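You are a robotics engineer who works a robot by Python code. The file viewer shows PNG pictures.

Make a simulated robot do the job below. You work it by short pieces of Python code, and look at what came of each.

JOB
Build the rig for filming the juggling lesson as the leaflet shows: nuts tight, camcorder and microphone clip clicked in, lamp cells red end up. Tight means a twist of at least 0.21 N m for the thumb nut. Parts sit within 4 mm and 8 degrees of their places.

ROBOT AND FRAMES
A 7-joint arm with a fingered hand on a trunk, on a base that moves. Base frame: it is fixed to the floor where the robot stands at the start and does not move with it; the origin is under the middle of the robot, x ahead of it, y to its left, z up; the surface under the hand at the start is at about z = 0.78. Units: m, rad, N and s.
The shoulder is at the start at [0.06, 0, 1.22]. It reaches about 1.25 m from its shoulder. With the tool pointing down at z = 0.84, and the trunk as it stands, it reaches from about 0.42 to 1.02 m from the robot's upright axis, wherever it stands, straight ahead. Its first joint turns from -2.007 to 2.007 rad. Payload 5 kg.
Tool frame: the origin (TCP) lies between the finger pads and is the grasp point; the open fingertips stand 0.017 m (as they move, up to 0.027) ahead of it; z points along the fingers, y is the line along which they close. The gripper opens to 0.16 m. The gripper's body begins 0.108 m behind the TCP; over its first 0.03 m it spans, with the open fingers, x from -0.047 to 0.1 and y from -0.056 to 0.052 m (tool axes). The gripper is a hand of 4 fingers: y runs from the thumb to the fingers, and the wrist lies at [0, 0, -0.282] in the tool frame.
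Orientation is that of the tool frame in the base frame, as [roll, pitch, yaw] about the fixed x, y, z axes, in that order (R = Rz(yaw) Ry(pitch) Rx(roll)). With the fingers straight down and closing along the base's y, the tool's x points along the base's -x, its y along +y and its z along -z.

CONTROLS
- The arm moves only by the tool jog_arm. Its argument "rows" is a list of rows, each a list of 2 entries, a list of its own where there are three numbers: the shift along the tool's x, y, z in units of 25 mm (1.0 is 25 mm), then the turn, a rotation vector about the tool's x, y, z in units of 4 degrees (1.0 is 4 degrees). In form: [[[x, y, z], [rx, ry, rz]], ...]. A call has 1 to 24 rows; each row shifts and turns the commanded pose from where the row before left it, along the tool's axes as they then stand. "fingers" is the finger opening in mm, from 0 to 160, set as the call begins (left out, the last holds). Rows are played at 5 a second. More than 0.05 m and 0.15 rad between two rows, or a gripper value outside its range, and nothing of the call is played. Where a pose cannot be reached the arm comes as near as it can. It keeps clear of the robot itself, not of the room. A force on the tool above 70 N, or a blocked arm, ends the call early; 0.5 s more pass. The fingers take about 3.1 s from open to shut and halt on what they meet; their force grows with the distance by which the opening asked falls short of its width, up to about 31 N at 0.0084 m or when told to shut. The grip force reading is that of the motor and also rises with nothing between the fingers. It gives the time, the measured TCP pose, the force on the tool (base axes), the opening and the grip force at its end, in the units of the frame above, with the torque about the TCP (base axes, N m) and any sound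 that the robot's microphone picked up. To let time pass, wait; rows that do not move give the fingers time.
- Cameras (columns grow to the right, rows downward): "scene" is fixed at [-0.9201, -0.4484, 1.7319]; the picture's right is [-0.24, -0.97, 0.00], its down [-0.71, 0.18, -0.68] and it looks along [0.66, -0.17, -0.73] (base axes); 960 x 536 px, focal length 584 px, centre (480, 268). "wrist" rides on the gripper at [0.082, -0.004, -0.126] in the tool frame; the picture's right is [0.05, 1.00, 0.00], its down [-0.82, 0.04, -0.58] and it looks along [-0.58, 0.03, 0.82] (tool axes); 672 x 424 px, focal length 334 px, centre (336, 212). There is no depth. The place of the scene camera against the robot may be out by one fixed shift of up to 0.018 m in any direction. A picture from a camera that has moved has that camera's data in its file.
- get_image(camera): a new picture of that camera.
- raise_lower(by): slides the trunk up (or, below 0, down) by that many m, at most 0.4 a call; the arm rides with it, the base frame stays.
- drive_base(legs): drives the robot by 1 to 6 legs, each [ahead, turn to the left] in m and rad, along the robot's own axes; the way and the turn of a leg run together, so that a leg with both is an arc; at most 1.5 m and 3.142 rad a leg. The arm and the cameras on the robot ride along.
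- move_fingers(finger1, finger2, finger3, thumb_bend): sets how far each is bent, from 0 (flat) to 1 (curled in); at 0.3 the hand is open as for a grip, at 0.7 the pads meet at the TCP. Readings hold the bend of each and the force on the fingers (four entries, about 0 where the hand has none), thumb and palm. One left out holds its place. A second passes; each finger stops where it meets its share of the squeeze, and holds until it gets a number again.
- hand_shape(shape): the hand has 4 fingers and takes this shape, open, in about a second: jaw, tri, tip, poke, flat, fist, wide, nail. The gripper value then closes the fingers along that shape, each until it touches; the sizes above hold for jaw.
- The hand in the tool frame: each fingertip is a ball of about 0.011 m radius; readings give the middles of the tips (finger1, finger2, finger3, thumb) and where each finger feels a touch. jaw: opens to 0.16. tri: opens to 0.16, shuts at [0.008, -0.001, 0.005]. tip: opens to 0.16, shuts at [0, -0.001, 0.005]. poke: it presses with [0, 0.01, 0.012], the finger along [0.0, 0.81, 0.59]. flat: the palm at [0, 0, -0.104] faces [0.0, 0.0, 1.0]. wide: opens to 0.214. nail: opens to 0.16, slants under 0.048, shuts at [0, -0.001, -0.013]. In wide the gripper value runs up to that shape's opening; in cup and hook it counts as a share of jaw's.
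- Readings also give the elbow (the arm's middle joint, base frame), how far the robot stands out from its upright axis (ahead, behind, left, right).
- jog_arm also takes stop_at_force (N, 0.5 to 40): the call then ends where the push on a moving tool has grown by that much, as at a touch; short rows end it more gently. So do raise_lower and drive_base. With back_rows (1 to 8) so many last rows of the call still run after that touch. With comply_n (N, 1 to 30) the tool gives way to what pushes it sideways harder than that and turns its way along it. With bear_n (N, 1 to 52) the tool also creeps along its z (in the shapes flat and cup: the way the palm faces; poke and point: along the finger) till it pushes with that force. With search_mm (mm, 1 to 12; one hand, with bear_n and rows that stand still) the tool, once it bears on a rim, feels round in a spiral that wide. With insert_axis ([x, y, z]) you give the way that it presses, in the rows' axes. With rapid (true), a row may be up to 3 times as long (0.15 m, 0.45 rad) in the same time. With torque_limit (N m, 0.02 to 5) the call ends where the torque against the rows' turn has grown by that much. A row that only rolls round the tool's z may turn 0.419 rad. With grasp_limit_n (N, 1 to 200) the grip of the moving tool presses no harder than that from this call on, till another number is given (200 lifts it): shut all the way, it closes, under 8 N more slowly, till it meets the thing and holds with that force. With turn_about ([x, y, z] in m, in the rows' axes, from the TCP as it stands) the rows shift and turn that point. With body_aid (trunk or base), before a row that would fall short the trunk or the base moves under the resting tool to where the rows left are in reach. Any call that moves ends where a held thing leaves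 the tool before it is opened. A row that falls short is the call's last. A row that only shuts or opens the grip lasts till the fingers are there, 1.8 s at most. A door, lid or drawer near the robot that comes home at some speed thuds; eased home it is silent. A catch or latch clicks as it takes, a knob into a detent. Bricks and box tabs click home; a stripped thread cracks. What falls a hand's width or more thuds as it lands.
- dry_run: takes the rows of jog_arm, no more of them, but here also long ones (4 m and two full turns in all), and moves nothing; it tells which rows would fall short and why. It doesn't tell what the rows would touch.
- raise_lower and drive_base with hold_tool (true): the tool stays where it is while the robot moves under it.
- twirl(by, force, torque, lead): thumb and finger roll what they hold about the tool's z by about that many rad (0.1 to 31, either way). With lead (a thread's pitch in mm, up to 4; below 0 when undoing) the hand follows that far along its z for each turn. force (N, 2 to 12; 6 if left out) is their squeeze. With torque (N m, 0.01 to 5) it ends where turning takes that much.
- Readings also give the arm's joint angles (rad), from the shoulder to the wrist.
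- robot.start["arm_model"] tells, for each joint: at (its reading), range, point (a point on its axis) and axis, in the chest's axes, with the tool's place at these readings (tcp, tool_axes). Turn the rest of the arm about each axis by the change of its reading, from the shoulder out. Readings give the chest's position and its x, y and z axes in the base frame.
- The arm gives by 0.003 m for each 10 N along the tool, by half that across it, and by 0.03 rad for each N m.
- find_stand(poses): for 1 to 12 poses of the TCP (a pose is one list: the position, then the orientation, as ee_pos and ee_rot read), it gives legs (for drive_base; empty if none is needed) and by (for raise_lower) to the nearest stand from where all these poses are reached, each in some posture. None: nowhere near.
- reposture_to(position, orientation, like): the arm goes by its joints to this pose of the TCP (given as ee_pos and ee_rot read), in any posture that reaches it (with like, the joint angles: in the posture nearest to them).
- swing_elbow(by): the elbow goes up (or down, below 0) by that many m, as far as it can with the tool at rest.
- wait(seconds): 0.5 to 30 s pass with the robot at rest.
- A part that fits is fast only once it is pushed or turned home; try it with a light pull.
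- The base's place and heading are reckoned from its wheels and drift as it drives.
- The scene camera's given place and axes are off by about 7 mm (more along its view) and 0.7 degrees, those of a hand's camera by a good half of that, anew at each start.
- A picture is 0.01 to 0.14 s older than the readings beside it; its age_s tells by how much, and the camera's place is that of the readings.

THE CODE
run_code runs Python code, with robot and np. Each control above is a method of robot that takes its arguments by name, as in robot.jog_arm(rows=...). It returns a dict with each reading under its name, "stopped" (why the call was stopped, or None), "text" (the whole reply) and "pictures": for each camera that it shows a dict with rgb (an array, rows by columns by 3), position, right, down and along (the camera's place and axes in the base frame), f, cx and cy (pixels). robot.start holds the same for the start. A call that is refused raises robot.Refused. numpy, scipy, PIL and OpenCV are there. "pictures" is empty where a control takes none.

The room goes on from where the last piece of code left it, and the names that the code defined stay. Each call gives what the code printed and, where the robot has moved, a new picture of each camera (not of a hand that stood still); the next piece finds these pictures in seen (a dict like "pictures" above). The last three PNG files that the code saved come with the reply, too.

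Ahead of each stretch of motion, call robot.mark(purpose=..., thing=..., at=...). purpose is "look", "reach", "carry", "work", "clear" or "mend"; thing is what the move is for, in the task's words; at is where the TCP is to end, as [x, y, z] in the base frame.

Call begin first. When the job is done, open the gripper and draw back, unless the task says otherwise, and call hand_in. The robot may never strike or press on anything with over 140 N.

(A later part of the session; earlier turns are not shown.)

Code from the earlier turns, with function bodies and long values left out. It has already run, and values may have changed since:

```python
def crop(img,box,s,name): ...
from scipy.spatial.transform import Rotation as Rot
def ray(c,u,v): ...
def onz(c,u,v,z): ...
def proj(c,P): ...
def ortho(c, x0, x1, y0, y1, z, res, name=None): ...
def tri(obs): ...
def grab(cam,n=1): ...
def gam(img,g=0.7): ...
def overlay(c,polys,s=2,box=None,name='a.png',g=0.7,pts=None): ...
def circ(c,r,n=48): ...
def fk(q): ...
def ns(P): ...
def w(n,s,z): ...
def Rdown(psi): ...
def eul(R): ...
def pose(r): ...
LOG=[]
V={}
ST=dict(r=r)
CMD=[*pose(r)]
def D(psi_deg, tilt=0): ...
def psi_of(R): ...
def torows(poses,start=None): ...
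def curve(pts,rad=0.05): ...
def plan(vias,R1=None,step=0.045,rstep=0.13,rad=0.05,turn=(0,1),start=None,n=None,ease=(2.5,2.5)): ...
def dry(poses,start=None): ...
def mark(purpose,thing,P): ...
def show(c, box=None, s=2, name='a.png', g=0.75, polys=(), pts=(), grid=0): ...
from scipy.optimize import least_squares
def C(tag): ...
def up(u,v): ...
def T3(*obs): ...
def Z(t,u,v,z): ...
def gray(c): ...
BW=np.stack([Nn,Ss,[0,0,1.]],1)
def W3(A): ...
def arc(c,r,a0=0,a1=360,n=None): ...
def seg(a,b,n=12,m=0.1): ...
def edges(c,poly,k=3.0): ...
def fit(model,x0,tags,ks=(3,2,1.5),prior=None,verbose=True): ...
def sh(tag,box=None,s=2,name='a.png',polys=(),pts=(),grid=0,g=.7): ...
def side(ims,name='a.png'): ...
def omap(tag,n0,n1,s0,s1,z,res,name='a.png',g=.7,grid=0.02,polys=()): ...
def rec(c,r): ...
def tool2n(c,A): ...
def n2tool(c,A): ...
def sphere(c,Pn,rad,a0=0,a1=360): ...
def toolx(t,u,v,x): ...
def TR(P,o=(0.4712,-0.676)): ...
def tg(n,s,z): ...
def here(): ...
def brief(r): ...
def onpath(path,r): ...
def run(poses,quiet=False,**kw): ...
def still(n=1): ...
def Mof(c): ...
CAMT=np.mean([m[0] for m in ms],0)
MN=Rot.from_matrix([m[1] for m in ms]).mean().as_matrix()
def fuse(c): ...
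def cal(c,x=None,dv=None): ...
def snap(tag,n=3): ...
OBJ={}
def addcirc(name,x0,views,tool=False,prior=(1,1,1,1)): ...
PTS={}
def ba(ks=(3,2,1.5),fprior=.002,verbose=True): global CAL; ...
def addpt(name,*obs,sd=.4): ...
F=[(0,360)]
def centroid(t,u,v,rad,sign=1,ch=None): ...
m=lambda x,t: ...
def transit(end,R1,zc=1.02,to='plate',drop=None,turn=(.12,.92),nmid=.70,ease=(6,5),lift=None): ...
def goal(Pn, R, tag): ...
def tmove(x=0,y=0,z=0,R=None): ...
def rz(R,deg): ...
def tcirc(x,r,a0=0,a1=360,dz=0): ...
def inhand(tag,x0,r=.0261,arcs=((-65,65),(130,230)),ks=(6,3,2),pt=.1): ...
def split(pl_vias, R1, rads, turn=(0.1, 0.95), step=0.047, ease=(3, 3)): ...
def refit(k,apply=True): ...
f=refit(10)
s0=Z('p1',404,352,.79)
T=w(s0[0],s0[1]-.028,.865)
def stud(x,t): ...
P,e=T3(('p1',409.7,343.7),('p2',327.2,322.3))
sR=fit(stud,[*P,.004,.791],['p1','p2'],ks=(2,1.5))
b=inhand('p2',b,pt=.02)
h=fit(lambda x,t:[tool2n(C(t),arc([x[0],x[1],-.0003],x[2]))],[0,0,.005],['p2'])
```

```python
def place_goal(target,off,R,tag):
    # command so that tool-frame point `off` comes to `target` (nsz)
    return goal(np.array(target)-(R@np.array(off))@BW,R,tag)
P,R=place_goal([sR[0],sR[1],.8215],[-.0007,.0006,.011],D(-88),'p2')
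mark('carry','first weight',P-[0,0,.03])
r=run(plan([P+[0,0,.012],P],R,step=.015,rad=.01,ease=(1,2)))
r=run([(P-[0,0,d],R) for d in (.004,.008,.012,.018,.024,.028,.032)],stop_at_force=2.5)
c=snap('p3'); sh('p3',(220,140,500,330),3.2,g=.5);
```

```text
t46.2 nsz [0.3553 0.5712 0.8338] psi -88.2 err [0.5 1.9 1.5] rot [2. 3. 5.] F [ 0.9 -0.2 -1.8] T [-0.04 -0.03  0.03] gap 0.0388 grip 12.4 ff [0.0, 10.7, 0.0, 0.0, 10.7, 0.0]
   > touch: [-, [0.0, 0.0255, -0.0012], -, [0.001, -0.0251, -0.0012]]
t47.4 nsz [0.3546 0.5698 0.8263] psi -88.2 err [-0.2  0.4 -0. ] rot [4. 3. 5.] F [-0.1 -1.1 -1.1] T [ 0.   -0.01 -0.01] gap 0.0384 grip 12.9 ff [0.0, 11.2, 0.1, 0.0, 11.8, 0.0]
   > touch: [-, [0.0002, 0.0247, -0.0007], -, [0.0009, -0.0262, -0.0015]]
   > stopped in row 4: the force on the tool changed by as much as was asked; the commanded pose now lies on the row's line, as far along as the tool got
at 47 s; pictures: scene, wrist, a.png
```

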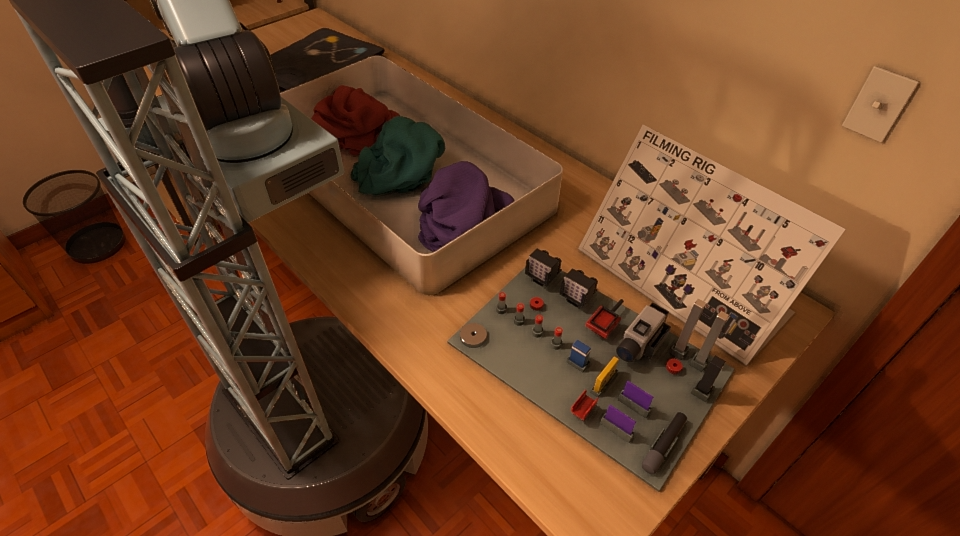

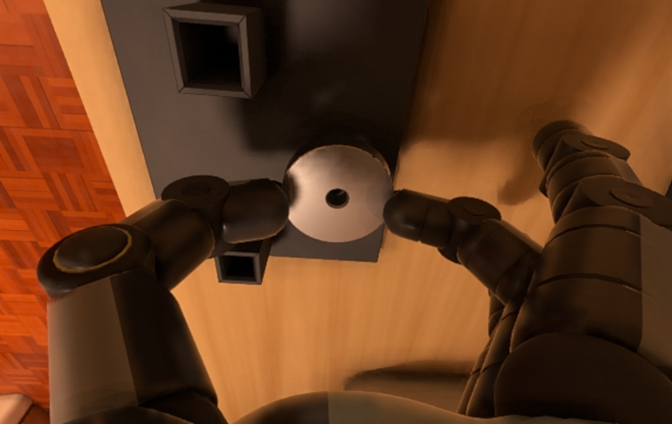

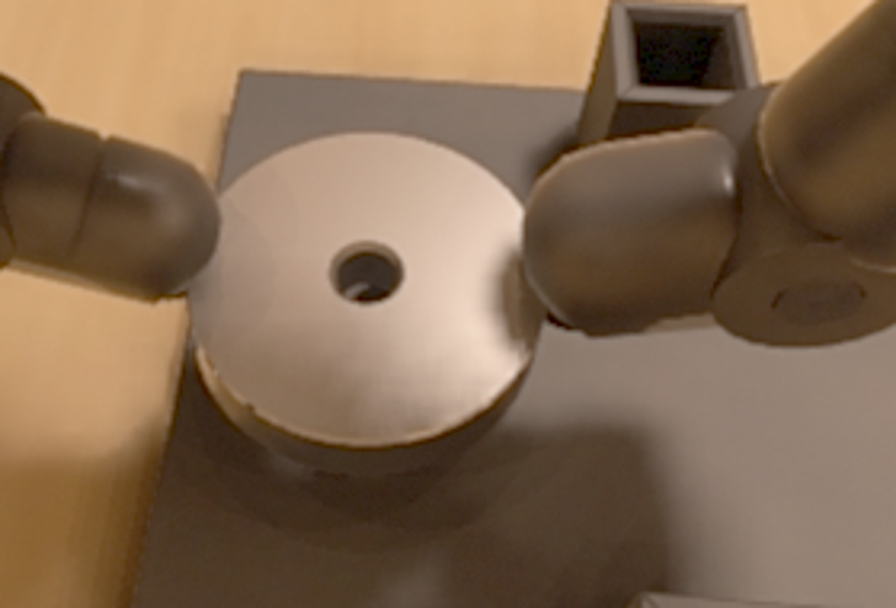

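```python
c=C('p3'); print(n2tool(c,sR[:3]))
def up_px(t,P): return np.array([671,423])-proj(C(t),W3(P))
print(up_px('p3',[0.318,0.5309,0.825]),up_px('p3',[0.2937,0.5295,0.825]))
h=fit(lambda x,t:[tool2n(C(t),arc([x[0],x[1],-.0003],x[2]))],[0,0,.005],['p3'])
side([sh('p3',(tool2n(c,[0,0,0]),20),12,None,[],g=.45),sh('p3',(tool2n(c,[0,0,0]),20),12,None,[arc([*sR[:2],.816],.0033),tool2n(c,arc([h[0],h[1],.0105],.0045))],g=.45),sh('p3',(400,130,470,190),7,None,g=.45,grid=10)])
```

```text
[-0.0016 -0.0003  0.0086]
[411.9526 169.183 ] [458.7764 170.6092]
fit [-0.0002  0.0006  0.0053] sd [0. 0. 0.] rms 0.09
at 47 s; pictures: a.png
```

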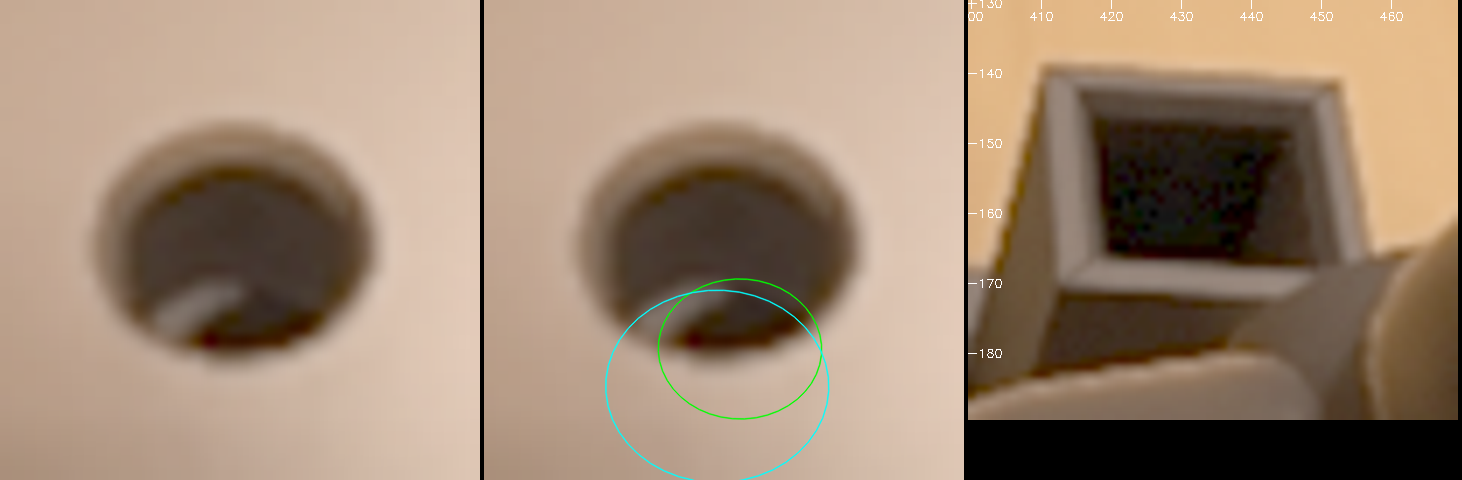

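```python
P=tmove(x=-.0009,y=-.001); R=CMD[1]
r=run([(P+[0,0,.0003],R)]+[(P-[0,0,d],R) for d in (.002,.005,.01,.016,.021,.025,.027)],stop_at_force=3.5)
c=snap('p4'); sh('p4',(220,140,500,330),3.2,g=.5);
```

```text
t49.3 nsz [0.3546 0.5695 0.8005] psi -88.2 err [0.8 1.1 1.2] rot [2. 5. 5.] F [0.1 0.3 1. ] T [ 0.03 -0.07 -0.01] gap 0.0389 grip 13.6 ff [0.0, 12.6, 0.1, 0.0, 12.0, 0.1]
   > touch: [-, [-0.0003, 0.0242, -0.0016], -, [0.0009, -0.0261, -0.0012]]
at 49 s; pictures: scene, wrist, a.png
```

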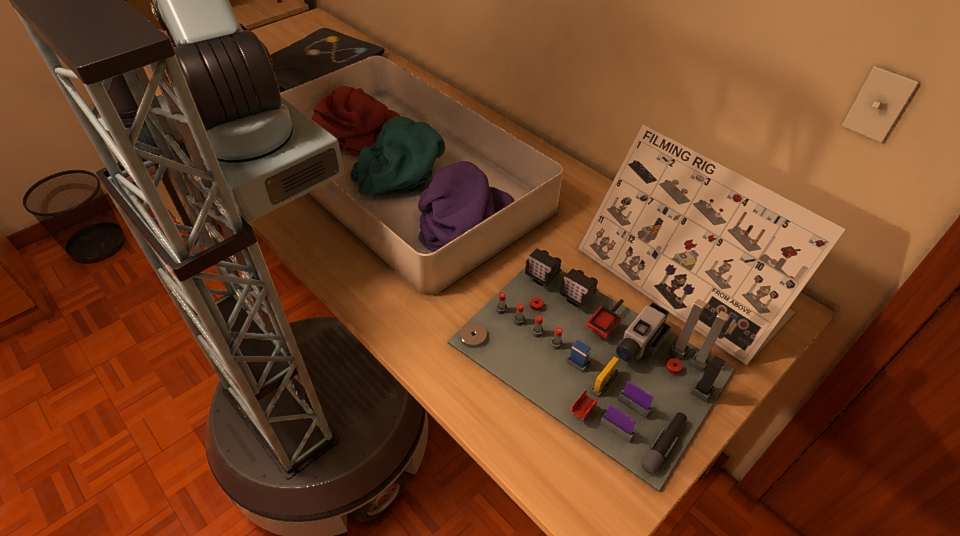

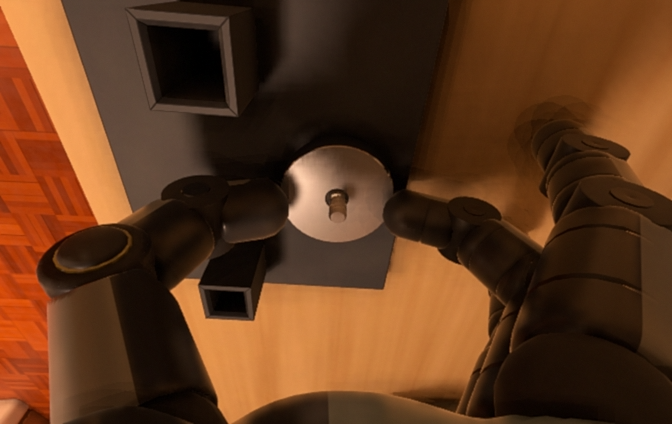

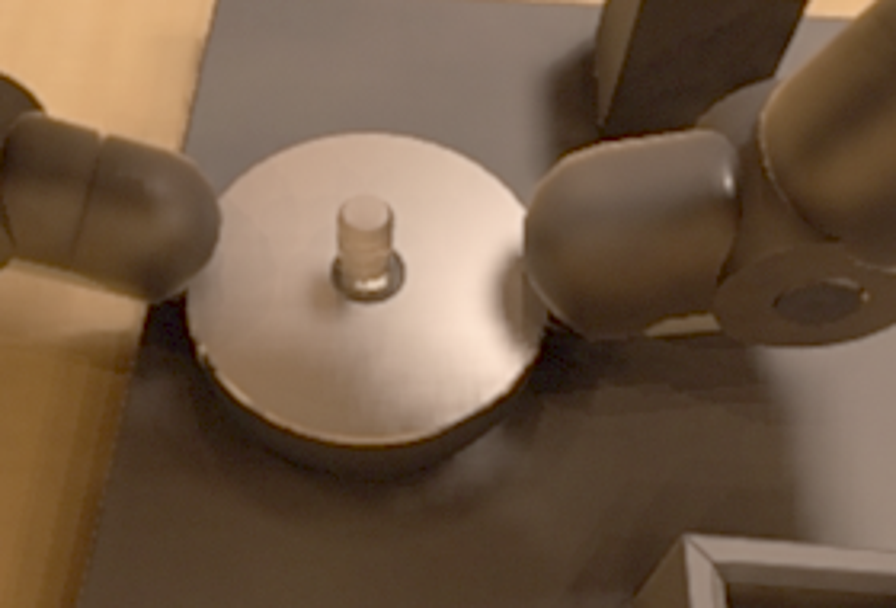

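```python
def transit(end,R1,zc=1.01,to='plate',drop=None,turn=(.12,.88),nmid=.69,ease=(5,5),lift=.05,pre=0):
    a=ns(CMD[0]); e=ns(end)
    mid=[w(nmid,-.36,zc+.005),w(nmid,.19,zc+.005)]
    if to!='plate': mid=mid[::-1]
    vias=[w(a[0],a[1],max(zc,a[2]+lift+.02))]+mid
    rads=[min(.14,max(.01,vias[0][2]-a[2]-lift)),.25,.25]
    if drop: vias+=[w(e[0],e[1],max(zc,e[2]+drop))]; rads+=[drop]
    return still(pre)+plan(vias+[end],R1,step=.14,rstep=.35,rad=rads,turn=turn,n=24-pre,ease=ease)
def check(pl,verbose=False):
    L=sum(np.linalg.norm(a[0]-b[0]) for a,b in zip([CMD]+pl[:-1],pl)); t=robot.dry_run(rows=torows(pl))['text']
    ok='every row is in reach' in t
    if verbose or not ok: print('rows',len(pl),'len %.2f'%L,t)
    return ok
T=w(.4206,-.5092,.865)
mark('clear','first weight',CMD[0]+[0,0,.02])
r=run([(CMD[0]+[0,0,d],CMD[1]) for d in (0,.002,.008,.018)],fingers=58)
pl=transit(T,D(145),to='tray',drop=.1,lift=.03,turn=(.08,.85))
if check(pl) and len(pl)<=24:
    mark('reach','second weight',T)
    r=run(pl,rapid=True); print(r['joint angles'],r['chest position'],r['fingertips'])
    c=snap('u0'); sh('u0',s=1.7,grid=50)
```

```text
t51.6 nsz [0.3537 0.5697 0.8168] psi -88.2 err [-0.1  1.3 -0.5] rot [2. 5. 5.] F [0.2 0.4 0. ] T [-0.01  0.03  0.  ] gap 0.0577 grip 0.2 ff [0.0, 0.0, 0.1, 0.0, 0.0, 0.0]
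t57.5 nsz [ 0.4185 -0.5112  0.863 ] psi 144.9 err [-2.1 -2.  -2. ] rot [ 4. -2.  3.] F [ 0.3 -0.4  0.2] T [0.   0.02 0.  ] gap 0.0577 grip 0.1 ff [0.0, 0.0, 0.1, 0.1, 0.0, 0.0]
[0.7, 0.756, -0.59, 2.327, 1.22, 0.421, -0.112] [0.0035, -0.2084, 1.2211] [[0.0302, 0.1236, -0.0159], [0.0004, 0.04, -0.0043], [-0.0298, 0.1245, -0.0153], [-0.0005, -0.042, -0.0059]]
at 58 s; pictures: scene, wrist, a.png
```

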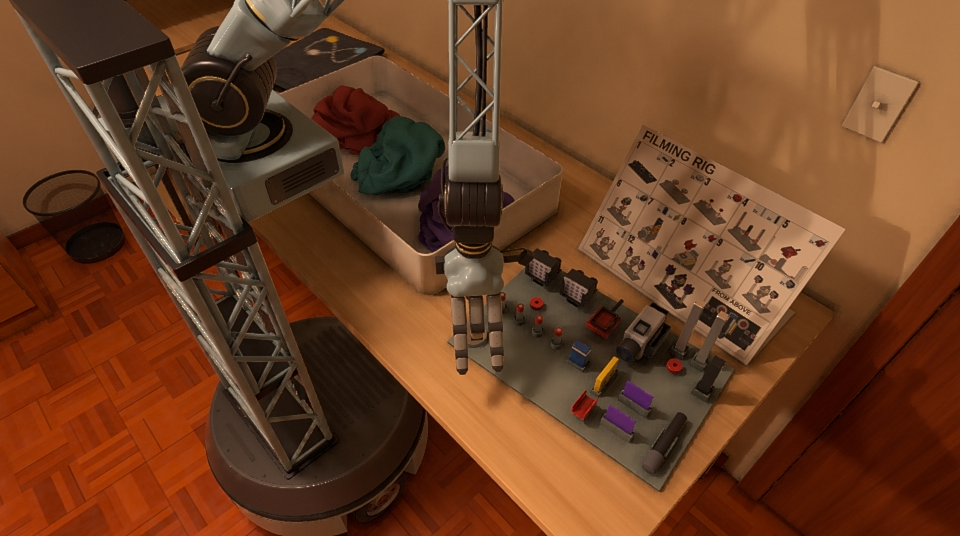

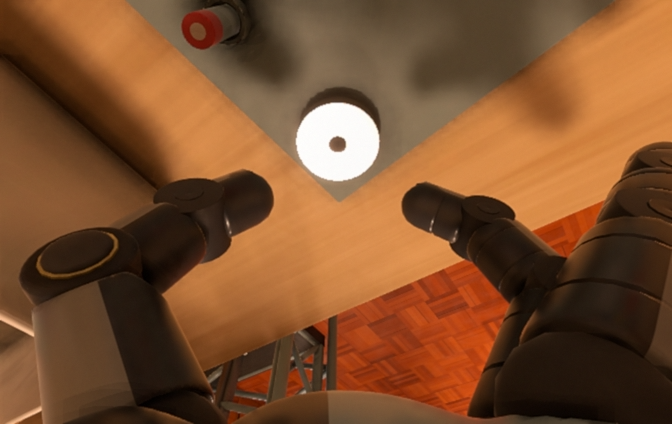

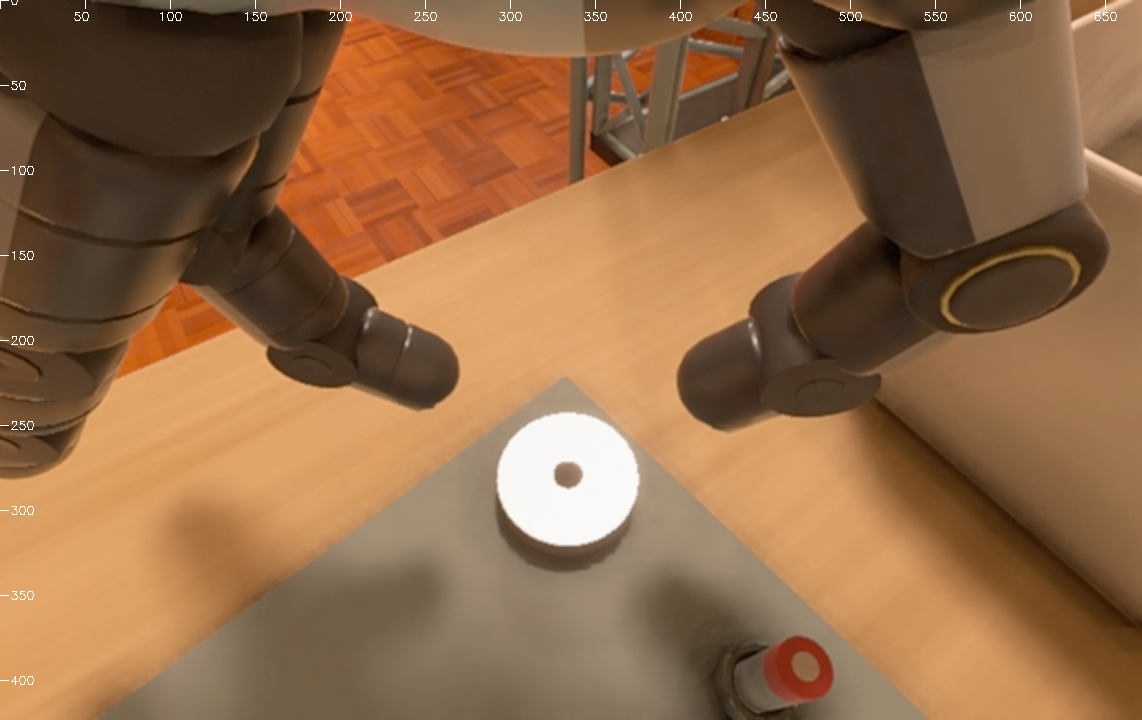

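```python
def snap(tag,n=3,fresh=False):
    if fresh: ST['r']=robot.wait(seconds=0.5)
    cs=[robot.get_image(camera='wrist')['pictures']['wrist'] for i in range(n)]
    for i in range(4):
        if len(cs)>1 and np.abs(cs[-1]['position']-cs[-2]['position']).max()<1e-6: break
        cs.append(robot.get_image(camera='wrist')['pictures']['wrist'])
    cs=[x for x in cs if np.abs(x['position']-cs[-1]['position']).max()<1e-6 and np.abs(x['rgb'].astype(float)-cs[-1]['rgb']).mean()<2.5]
    c=dict(cs[-1]); c['rgb']=np.clip(np.mean([x['rgb'].astype(float) for x in cs],0)+.5,0,255).astype(np.uint8); c['tag']=tag; c['cmd']=tuple(CMD); c['r']=ST['r']
    V[tag]=fuse(rec(c,ST['r']))
    d=np.linalg.norm(c['Pt']-c['P'])*2
    if d>.003: print('readings differ by %.1f mm; camera pose used'%(d*1e3)); c['Rt']=Mof(c)@MN.T; c['Pt']=c['position']-c['Rt']@CAMT
    return c
c=snap('u0',fresh=True); brief(ST['r']); print(ST['r']['chest position'], ns(c['Pt']))
ms=[(c['R'].T@(c['position']-c['P']),c['R'].T@Mof(c)) for t,c in V.items() if t not in('p0',)]
print(np.mean([m[0] for m in ms],0),np.std([m[0] for m in ms],0),CAMT)
rv=np.array([Rot.from_matrix(m[1]@MN.T).as_rotvec() for m in ms]); print(rv.mean(0),rv.std(0))
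x=fit(lambda x,t:[arc([x[0],x[1],.797],x[2])],[.4206,-.5092,.026],['u0'],ks=(6,3,2))
print(OBJ['d1']['x'],Z('u0',332.3,221.5,.7865),Z('t1',75,365.5,.7865))
```

```text
t58.0 nsz [ 0.4185 -0.5112  0.8631] psi 144.9 err [-2.1 -2.  -1.9] rot [ 4. -2.  3.] F [ 1.3  0.1 -0.1] T [ 0.01 -0.04 -0.03] gap 0.0577 grip 0.2 ff [0.0, 0.0, 0.1, 0.1, 0.0, 0.0]
   > mean force: [0.17, -0.39, -0.15]
[0.0035, -0.2082, 1.2211] [ 0.419  -0.5112  0.8628]
[ 0.0818 -0.0042 -0.1252] [0.001  0.0009 0.0006] [ 0.0819 -0.0039 -0.1253]
[-0.0003 -0.0006 -0.0001] [0.0015 0.0012 0.0014]
fit [ 0.4166 -0.5103  0.026 ] sd [0.0001 0.0001 0.    ] rms 0.15
[ 0.4203 -0.5091  0.797   0.026 ] [ 0.3736 -0.4848  0.7865] [ 0.3771 -0.4859  0.7865]
at 58 s; pictures: scene, wrist
```

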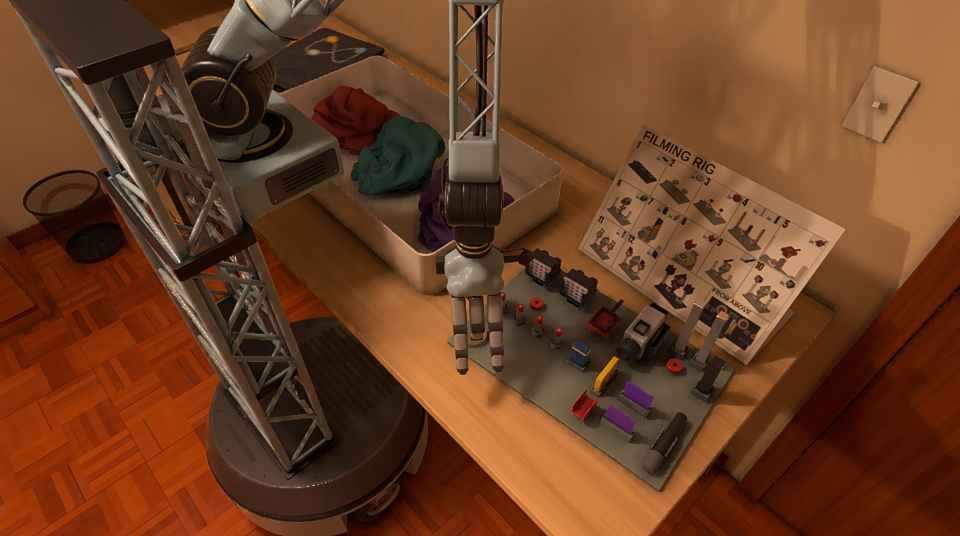

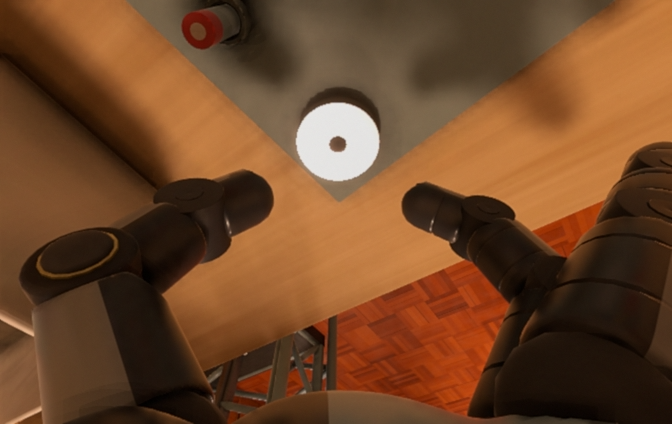

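```python
OBJ['d1']['views']['u0']=F; OBJ['d1']['x'][:2]=[.4185,-.5097]
addpt('trayc',('u0',332.3,221.5),('t1',74.6,365.6),sd=.7)
addcirc('d2b',[.47,-.6805,.7965,.0261],dict(t5=F,t6=F,t7=[(-50,250)]))
addpt('cell4',centroid('t1',283.8,211,5.5),centroid('t2',276.5,140,8),centroid('t3',294.7,76.5,9.5),centroid('t5',303.5,133,8),centroid('t6',296,86,9),centroid('t7',311,64,10),centroid('t8',329,66,10),centroid('t9',322,41,10),centroid('t10',321.5,104,9),sd=.3)
addpt('sockA',('p1',460.3,298.3),('p2',397.5,256),('p3',412.3,171.3),sd=.5)
addpt('sockB',('p1',458,270),('p3',409.8,138.8),sd=.5)
OBJ['d2t']['pw']=1/np.array([.002,.0015,.001,.0003])
ba(ks=(6,3,2,1.5))
print(T3(*PTS['cell4']['obs'])[1])
```

```text
CAL [  4.1707   1.7289 -10.0449   1.5538  -0.8623  -4.2094   0.0837] sd [2.1166 3.0671 2.4403 0.6182 0.6926 1.6731 1.93  ] rms 0.3986437526821574
p1 [-0.1  0.  -0.   0.1 -0.2 -0.1]
p2 [ 0.   0.   0.  -0.1  0.2  0. ]
p3 [ 0.  -0.   0.  -0.1 -0.   0.1]
t0 [ 0.3 -0.1  0.1 -0.1 -0.2 -0.2]
t1 [ 0.2 -0.1  0.2 -0.5 -0.4 -0. ]
t10 [ 0.   0.2  0.  -0.4  0.2 -0.6]
t2 [-0.1  0.1 -0.1  0.2 -0.2  0.2]
t3 [-0.1 -0.1 -0.2  0.1  0.3  0.4]
t4 [-0.  0.  0.  0.  0. -0.]
t5 [-0.1 -0.2 -0.   0.7 -0.1  0.6]
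t6 [-0.1 -0.  -0.   0.3  0.3  0.2]
t7 [ 0.1  0.1 -0.3  0.2  0.5 -0.1]
t8 [-0.1 -0.   0.2 -0.3 -0.5  0.1]
t9 [-0.   0.1  0.  -0.3  0.  -0.5]
u0 [ 0.   0.1 -0.   0.1 -0.1 -0. ]
d2 [ 0.4683 -0.6783  0.7983  0.0259]
d2t [0.0041 0.0001 0.0099 0.0261]
d1 [ 0.4185 -0.5112  0.7996  0.0258]
d2b [ 0.4681 -0.681   0.7988  0.0258]
cell4 [ 0.5283 -0.6286  0.8374]
cell3 [ 0.5216 -0.5843  0.836 ]
nut1 [ 0.5656 -0.5346  0.8017]
nut2 [ 0.6578 -0.8082  0.8003]
leaf [ 0.7578 -0.4724  0.7808]
batL [ 0.5351 -0.668   0.8414]
batR [ 0.5396 -0.6968  0.842 ]
clipNR [ 0.4421 -0.7766  0.8211]
trayc [ 0.3752 -0.486   0.7874]
sockA [0.317  0.5303 0.8225]
sockB [0.3177 0.5067 0.8237]
[array([-0.1,  0. ]), array([-0.1, -0.1]), array([0. , 0.2]), array([0.1, 0.3]), array([0.1, 0.2]), array([ 0.3, -0.1]), array([-0.1,  0. ]), array([-0. , -0.2]), array([-0. , -0.3])]
at 58 s; pictures: none, as the robot has not moved
```

```python
d=OBJ['d1']['x']
P,R=place_goal([d[0],d[1],.808],[0,-.0005,0],D(145),'u0')
mark('reach','second weight',P-[0,0,.017])
r=run(plan([P],R,step=.02,ease=(1,2)),fingers=54)
c=snap('u1',2); x=fit(lambda x,t:[arc([x[0],x[1],.798],x[2],-80,80),arc([x[0],x[1],.798],x[2],100,200)],[d[0],d[1],.026],['u1'],ks=(5,3,2)); e=n2tool(C('u1'),[x[0],x[1],.798]); print(e)
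P=tmove(x=e[0],y=e[1]+.0005)
r=run([(P-[0,0,dd],R) for dd in (.003,.008,.012,.015,.017)],stop_at_force=4); print(r['fingertips'])
c=snap('u2',2); sh('u2',(200,140,480,300),3);
```

```text
t59.3 nsz [ 0.4193 -0.5079  0.8068] psi 144.9 err [-0.3  1.7 -3.4] rot [ 6. -5.  5.] F [ 0.1 -0.4  0.5] T [-0.04 -0.   -0.04] gap 0.053 grip 0.2 ff [0.0, 0.0, 0.1, 0.1, 0.0, 0.0]
fit [ 0.4195 -0.5106  0.0256] sd [0.0001 0.0001 0.    ] rms 0.13
[0.0014 0.0013 0.0088]
t61.0 nsz [ 0.4186 -0.5116  0.7923] psi 144.9 err [-1.2  0.3 -0.9] rot [ 6. -5.  5.] F [-0.6 -0.5  0.7] T [0.01 0.03 0.01] gap 0.0537 grip 0.0 ff [0.0, 0.0, 0.0, 0.0, 0.7, 0.0]
   > touch: [-, -, -, [0.0019, -0.0351, 0.0049]]
   > stopped in row 5: the force on the tool changed by as much as was asked; the commanded pose now lies on the row's line, as far along as the tool got
[[0.0299, 0.1246, -0.0145], [0.0002, 0.0377, -0.0071], [-0.0294, 0.1219, -0.0123], [0.0002, -0.0399, -0.0094]]
at 61 s; pictures: scene, wrist, a.png
```

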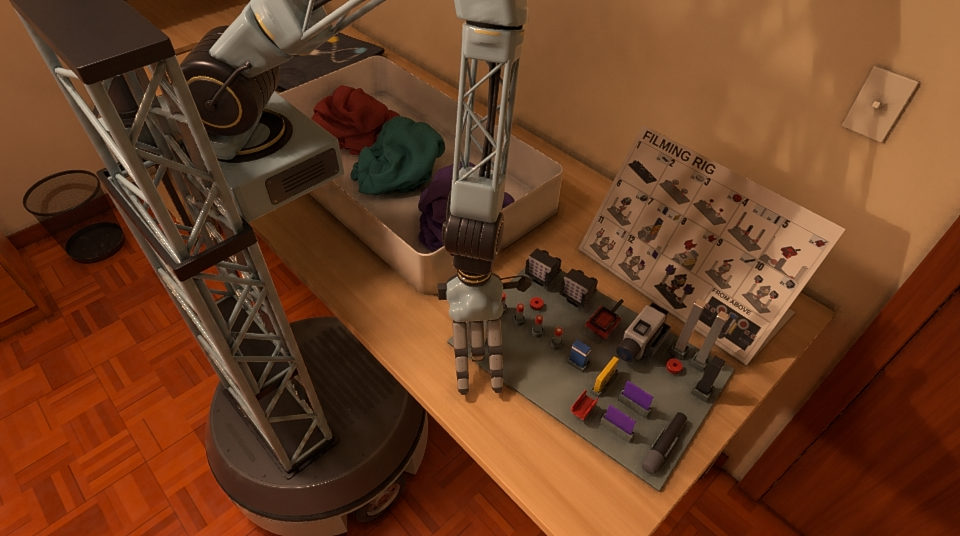

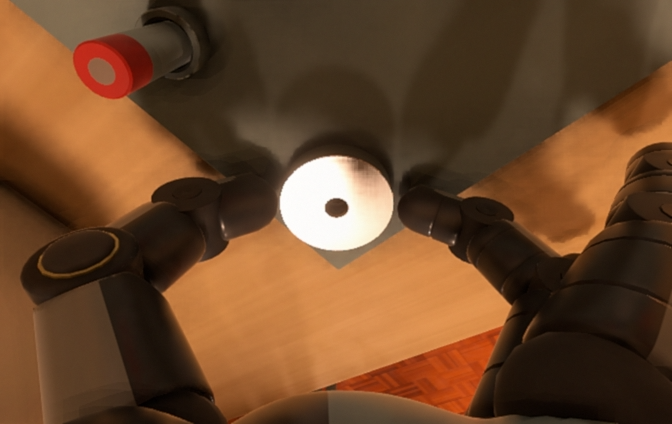

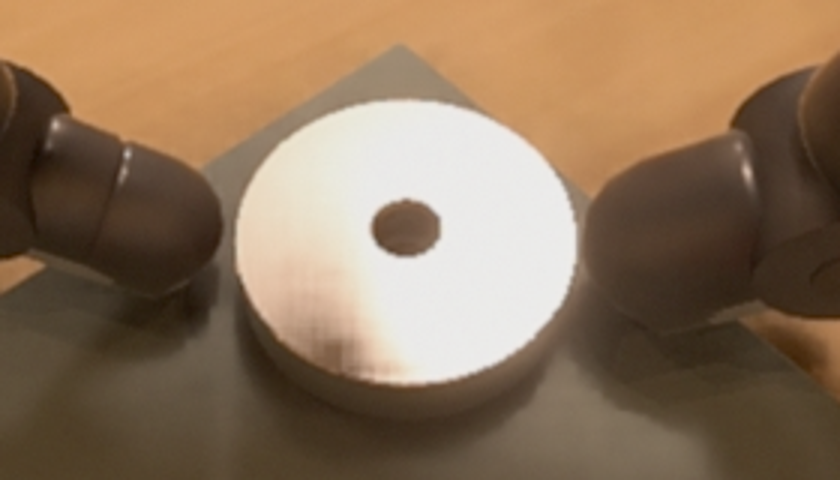

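```python
x=fit(lambda x,t:[arc([x[0],x[1],.798],x[2],-80,80),arc([x[0],x[1],.798],x[2],100,200)],x,['u2'],ks=(5,3,2)); e=n2tool(C('u2'),[x[0],x[1],.798]); print(e)
x9=fit(lambda x,t:[arc([x[0],x[1],.798],x[2],-50,80),arc([x[0],x[1],.798],x[2],150,250)],[.462,-.668,.026],['t9'],ks=(5,3,2)); print(n2tool(C('t9'),[x9[0],x9[1],.798]))
R=CMD[1]; P1=tmove(x=np.clip(e[0],-.003,.003)*.8)
r=run([(P1-[0,0,dd],R) for dd in (0,.0015,.003,.004,.004,.004)],fingers=28,grasp_limit_n=4); print(r['fingertips'])
c=snap('u3',2); sh('u3',(200,140,480,300),3);
```

```text
fit [ 0.4184 -0.5109  0.0256] sd [0.0001 0.0001 0.    ] rms 0.17
[-0.001   0.0002 -0.0054]
fit [ 0.4625 -0.6672  0.0257] sd [0.0001 0.0001 0.    ] rms 0.26
[ 0.0025  0.0003 -0.0093]
t63.0 nsz [ 0.4183 -0.5114  0.7884] psi 144.9 err [-0.8  0.  -0.8] rot [ 1. -6.  5.] F [1.1 1.  3.7] T [-0.11  0.05  0.03] gap 0.0467 grip 4.3 ff [0.7, 3.7, 0.3, 0.0, 5.1, 0.0]
   > mean force: [0.87, -0.49, 3.89]
   > touch: [[0.0306, 0.1064, 0.0078], [0.0003, 0.0241, -0.0109], -, [0.0002, -0.0264, -0.011]]
[[0.0303, 0.1072, -0.0024], [0.0003, 0.0331, -0.0118], [-0.0302, 0.1087, -0.0025], [0.0002, -0.0379, -0.0139]]
at 63 s; pictures: scene, wrist, a.png
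```

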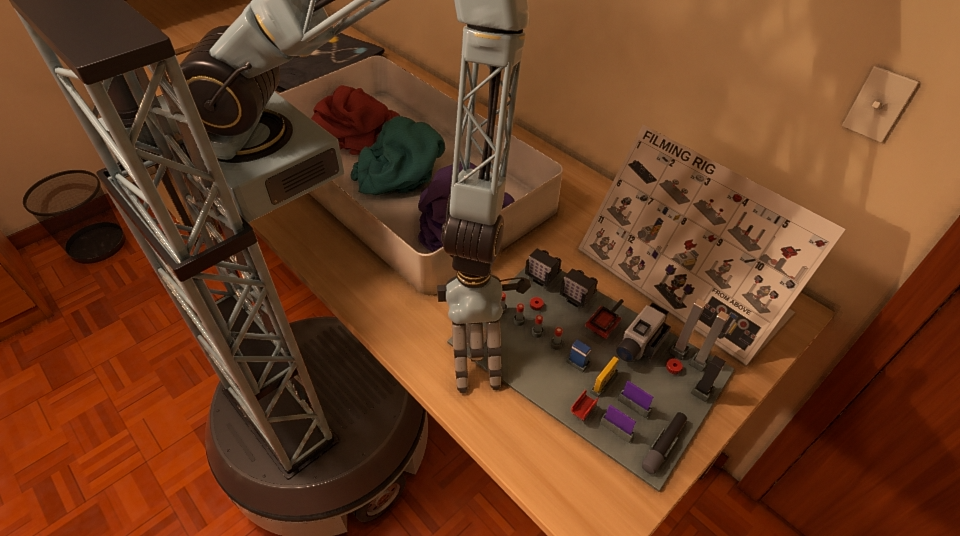

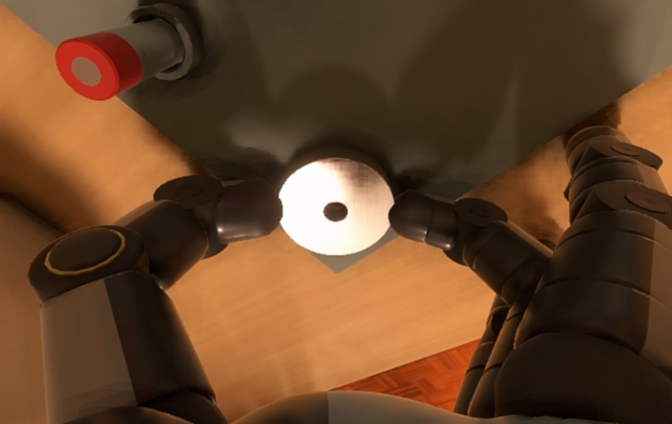

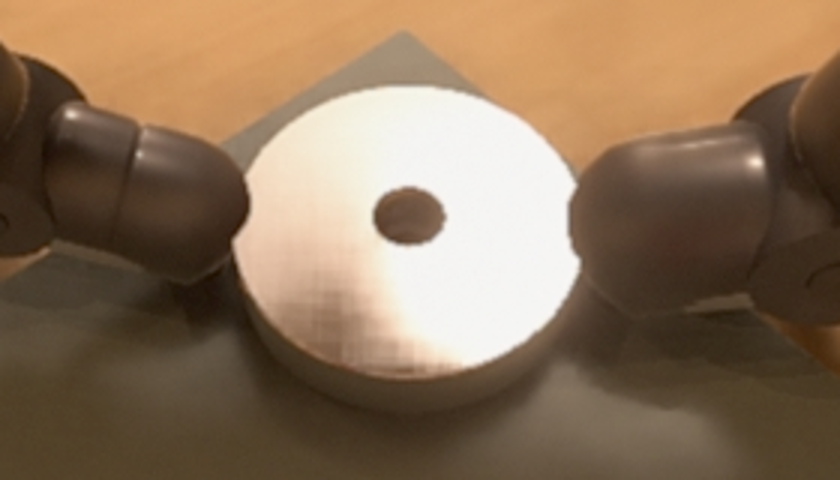

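```python
def rect(c,hn,hs,yaw,z=None):
    a=np.radians(yaw); R=np.array([[np.cos(a),-np.sin(a)],[np.sin(a),np.cos(a)]])
    return [np.r_[np.array(c[:2])+R@np.array(q),c[2] if z is None else z] for q in ([-hn,hs],[hn,hs],[hn,-hs],[-hn,-hs])] # front-left, back-left, back-right, front-right
def redges(Q,which='LBRF',n=12,m=.12): return [seg(Q[i],Q[(i+1)%4],n,m) for i,k in enumerate('LBRF') if k in which]
def loop(Q): return np.array(list(Q)+[Q[0]])
cs=[T3(('p3',*up(*a)),('p4',*up(*b)))[0] for a,b in zip([(163,9),(245,14),(249,97),(179,92)],[(127,11),(229,20),(237,116),(150,110)])]; print(np.array(cs))
m0=np.mean([Z('p4',*up(*b),.8235) for b in [(127,11),(229,20),(237,116),(150,110)]],0)
sM=fit(lambda x,t:redges(rect(x[:3],x[3],x[4],x[5])),[*m0,.0165,.0165,0],['p3','p4'],prior=[1,1,.001,1,1,10])
sRk=fit(lambda x,t:redges(rect(x[:3],x[3],x[4],x[5]),'LBRF' if t!='p2' else 'L'),[.305,.5183,.8235,.012,.012,0],['p1','p3','p4','p2'],prior=[1,1,.002,1,1,10])
sR=fit(stud,sR,['p1','p2'],ks=(2,1.5))
side([sh('p4',(sM[:3],65),3.5,None,[loop(rect(sM[:3],*sM[3:]))],g=.45),sh('p4',(sRk[:3],45),5,None,[loop(rect(sRk[:3],*sRk[3:]))],g=.45)])
R=CMD[1]; P1=CMD[0].copy()
mark('carry','second weight',P1+[0,0,.04])
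r=run([(P1+[0,0,d],R) for d in (0,0,.002,.006,.013,.021,.03,.04)],fingers=0,grasp_limit_n=13); print(r['fingertips'])
c=snap('u4',2); sh('u4',(200,140,480,300),2.5,'b.png');
```

```text
[[0.2843 0.6378 0.8131]
 [0.3123 0.6377 0.8043]
 [0.314  0.6077 0.8107]
 [0.2876 0.6098 0.819 ]]
fit [0.3039 0.6248 0.8209 0.0159 0.0172 0.4985] sd [0.0003 0.0003 0.0009 0.0002 0.0003 0.3183] rms 0.25
fit [0.3057 0.5179 0.8232 0.0121 0.0123 1.0943] sd [0.0001 0.0001 0.0001 0.0001 0.     0.3067] rms 0.51
fit [0.3542 0.5688 0.8162 0.0033 0.7882] sd [0.0001 0.0002 0.0005 0.     0.0006] rms 0.38
t65.0 nsz [ 0.4183 -0.5106  0.8292] psi 144.9 err [-0.9  0.8 -0. ] rot [ 5. -6.  5.] F [ 0.1 -0.3 -2.5] T [-0.02 -0.01  0.  ] gap 0.0449 grip 13.4 ff [0.1, 10.5, 0.0, 0.1, 11.0, 0.1]
   > touch: [-, [-0.0007, 0.0227, -0.0089], -, [0.0051, -0.0267, -0.0007]]
[[0.0306, 0.0949, 0.0045], [-0.0002, 0.03, -0.0122], [-0.0303, 0.096, 0.0035], [0.0002, -0.0349, -0.0134]]
at 65 s; pictures: scene, wrist, a.png, b.png
```

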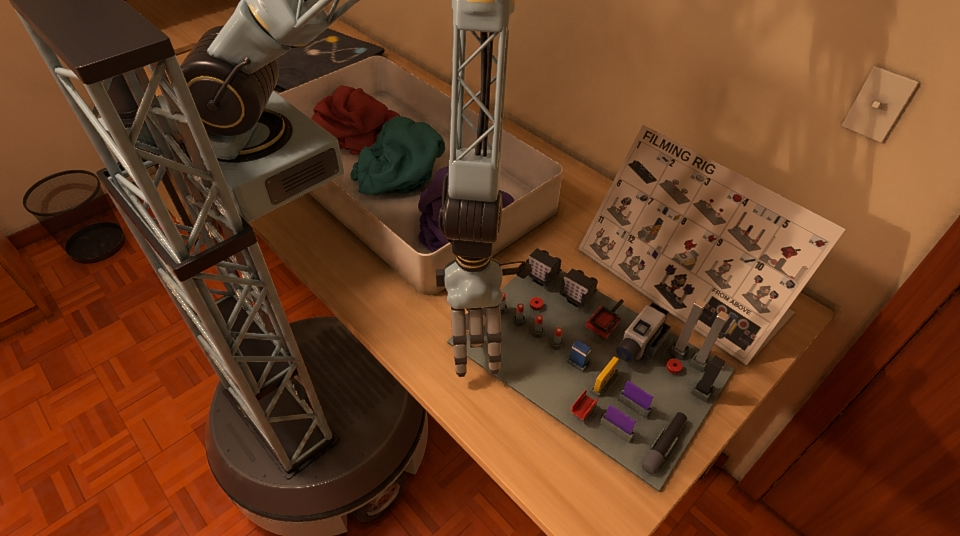

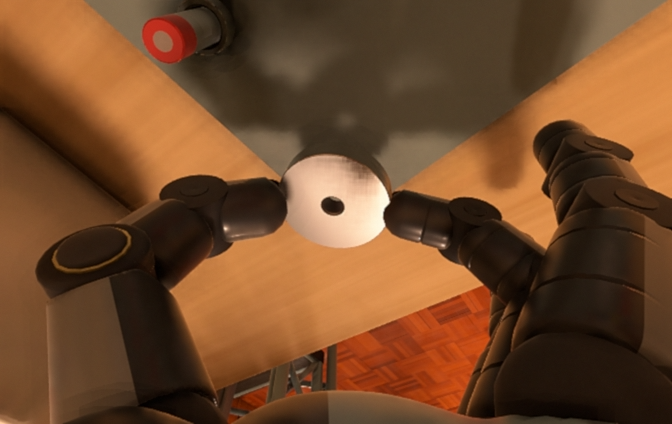

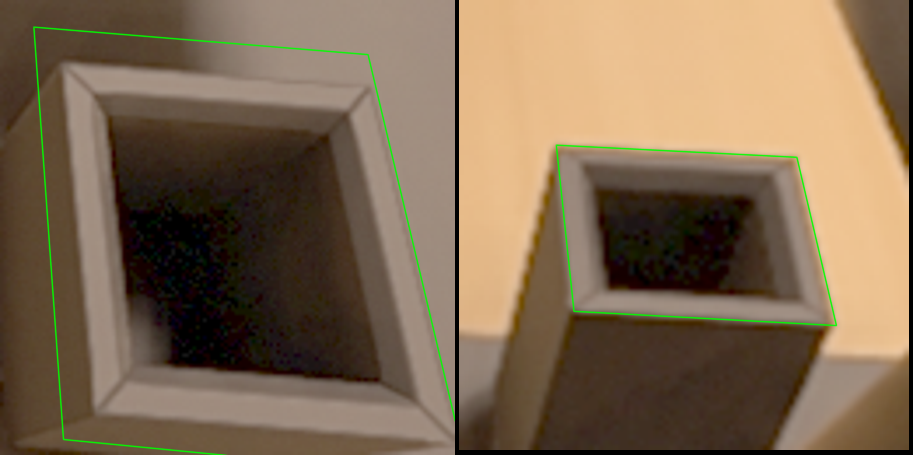

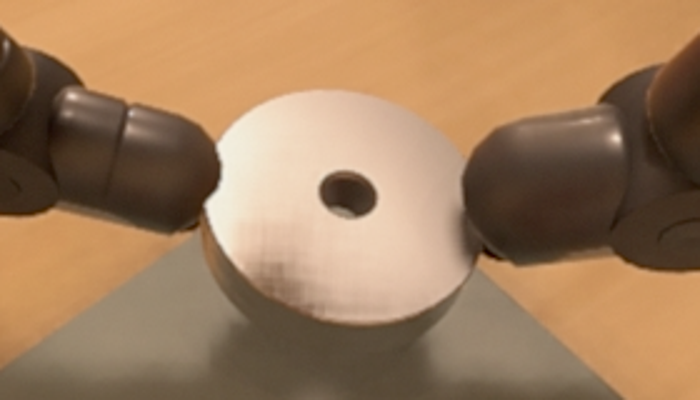

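```python
b2=inhand('u4',[0,-.002,-.004,-.14,0],pt=.3,ks=(8,4,2))
a=ns(CMD[0]); T=w(.352,.650,.872)
hs=split([w(a[0],a[1],.99),w(.69,-.33,.99),w(.69,.17,.99),w(.38,.60,.985),T],D(-88),[.06,.25,.25,.08],turn=(.12,.9))
print([len(h) for h in hs])
if check(hs[0][1::2]+hs[1][::-1][::2][::-1]):
    mark('carry','second weight',T)
    for h in hs:
        r=run(h)
        if r['stopped']: break
    print(r['joint angles'])
    c=snap('p5'); b2=inhand('p5',b2,pt=.3); sh('p5',(200,140,560,424),3,g=.5,grid=20,polys=[tool2n(C('p5'),tcirc(b2,.026))]);
```

```text
fit [-0.0024 -0.0017 -0.002  -0.1691  0.0468] sd [0.0004 0.0001 0.0006 0.0064 0.0094] rms 0.20
[19, 19]
t69.5 nsz [0.6868 0.0196 0.9923] psi -153.1 err [2.5 3.8 2.4] rot [1. 1. 2.] F [ 0.2  0.6 -1.5] T [-0.02  0.01  0.01] gap 0.0384 grip 13.3 ff [0.0, 10.4, 0.1, 0.1, 10.3, 0.0]
   > touch: [-, [0.0, 0.0253, 0.0002], -, [-0.0002, -0.024, -0.0022]]
t73.8 nsz [0.3555 0.651  0.8743] psi -88.2 err [3.5 1.  2.3] rot [-1.  2.  3.] F [-0.2  0.9 -2.8] T [0.   0.01 0.01] gap 0.038 grip 13.1 ff [0.0, 10.8, 0.0, 0.1, 10.7, 0.0]
   > touch: [-, [-0.0001, 0.0254, 0.0006], -, [0.0005, -0.0251, -0.0022]]
[-1.511, 0.937, -0.204, 1.531, 0.257, 0.698, 1.206]
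fit [-0.0007  0.0011  0.0003 -0.0725  0.0428] sd [0.0006 0.0002 0.001  0.0246 0.0124] rms 0.77
at 74 s; pictures: scene, wrist, a.png
```

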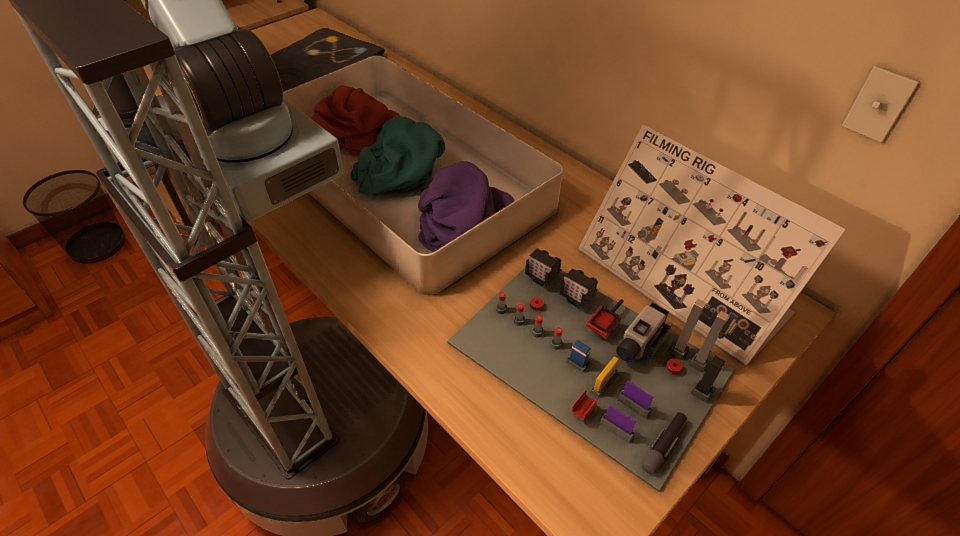

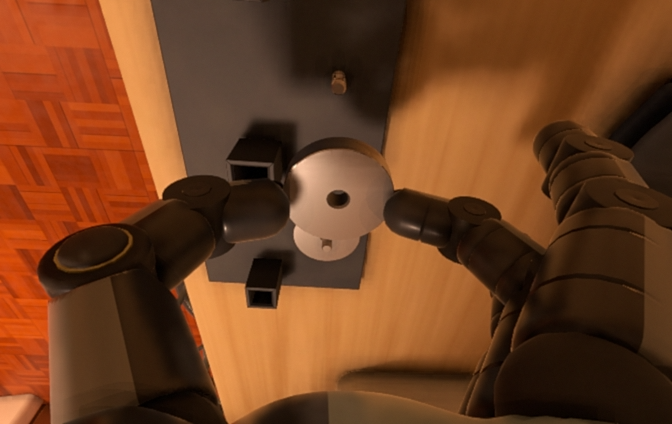

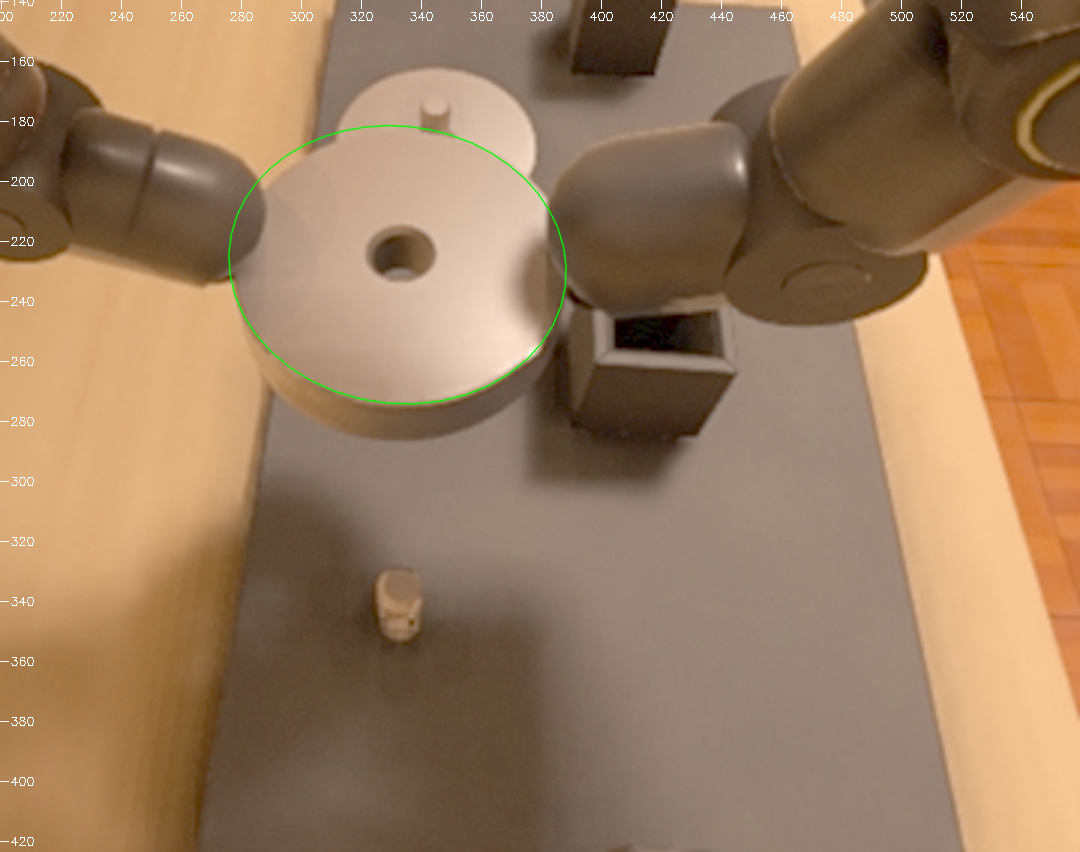

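```python
print(Z('p5',332.8,335.3,.816),Z('p5',332.5,346.5,.7895),'right stud',Z('p5',344.3,175.3,.816),T3(('p5',344.3,175.3),('p1',409.7,343.7),('p2',327.2,321.3),('p4',334.3,206.5)))
sL=fit(lambda x,t:[arc([x[0],x[1],.816],.0033,190,350),arc([x[0],x[1],.7895],.0039,20,160),arc([x[0],x[1],.814],.004,-20,20),arc([x[0],x[1],.814],.004,160,200)],Z('p5',332.8,335.3,.816)[:2],['p5'],ks=(2,1.5))
h=fit(lambda x,t:[tool2n(C(t),arc([x[0],x[1],-.0005],x[2]))],[0,0,.0053],['p5'])
h4=fit(lambda x,t:[tool2n(C(t),arc([x[0],x[1],-.0005],x[2]))],[0,0,.0053],['p4'])
print('first weight went on with its hole at',tool2n(C('p4'),[h4[0],h4[1],0]),'stud',sR[:2])
P,R=place_goal([sL[0],sL[1],.8205],[h[0],h[1],.0105],D(-88),'p5')
mark('carry','second weight',P-[0,0,.03])
r=run(plan([P+[0,0,.012],P],R,step=.015,rad=.01,ease=(1,2)))
c=snap('p6',2); print(n2tool(C('p6'),[*sL,.816]))
```

```text
[0.3523 0.685  0.816 ] [0.3526 0.6848 0.7895] right stud [0.3551 0.5698 0.816 ] (array([0.3544, 0.5687, 0.8149]), [array([-0.9,  0.1]), array([ 0.6, -0.6]), array([1. , 0.7]), array([-0.7,  0.2])])
fit [0.3524 0.6846] sd [0.0001 0.0001] rms 0.48
fit [0.0003 0.0008 0.0052] sd [0. 0. 0.] rms 0.14
fit [0.0005 0.0001 0.0054] sd [0.0001 0.     0.    ] rms 0.26
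first weight went on with its hole at [0.3545 0.5692 0.8008] stud [0.3542 0.5688]
t75.6 nsz [0.3518 0.6838 0.8302] psi -88.2 err [ 2.7 -0.   1.2] rot [-1.  5.  6.] F [-0.  -0.1 -2.1] T [-0.   -0.02  0.  ] gap 0.0438 grip 13.2 ff [0.0, 10.6, 0.0, 0.1, 10.8, 0.0]
   > touch: [-, [0.0006, 0.0227, -0.0014], -, [0.0, -0.0278, 0.0001]]
[0.0009 0.0006 0.0145]
at 76 s; pictures: scene, wrist
```

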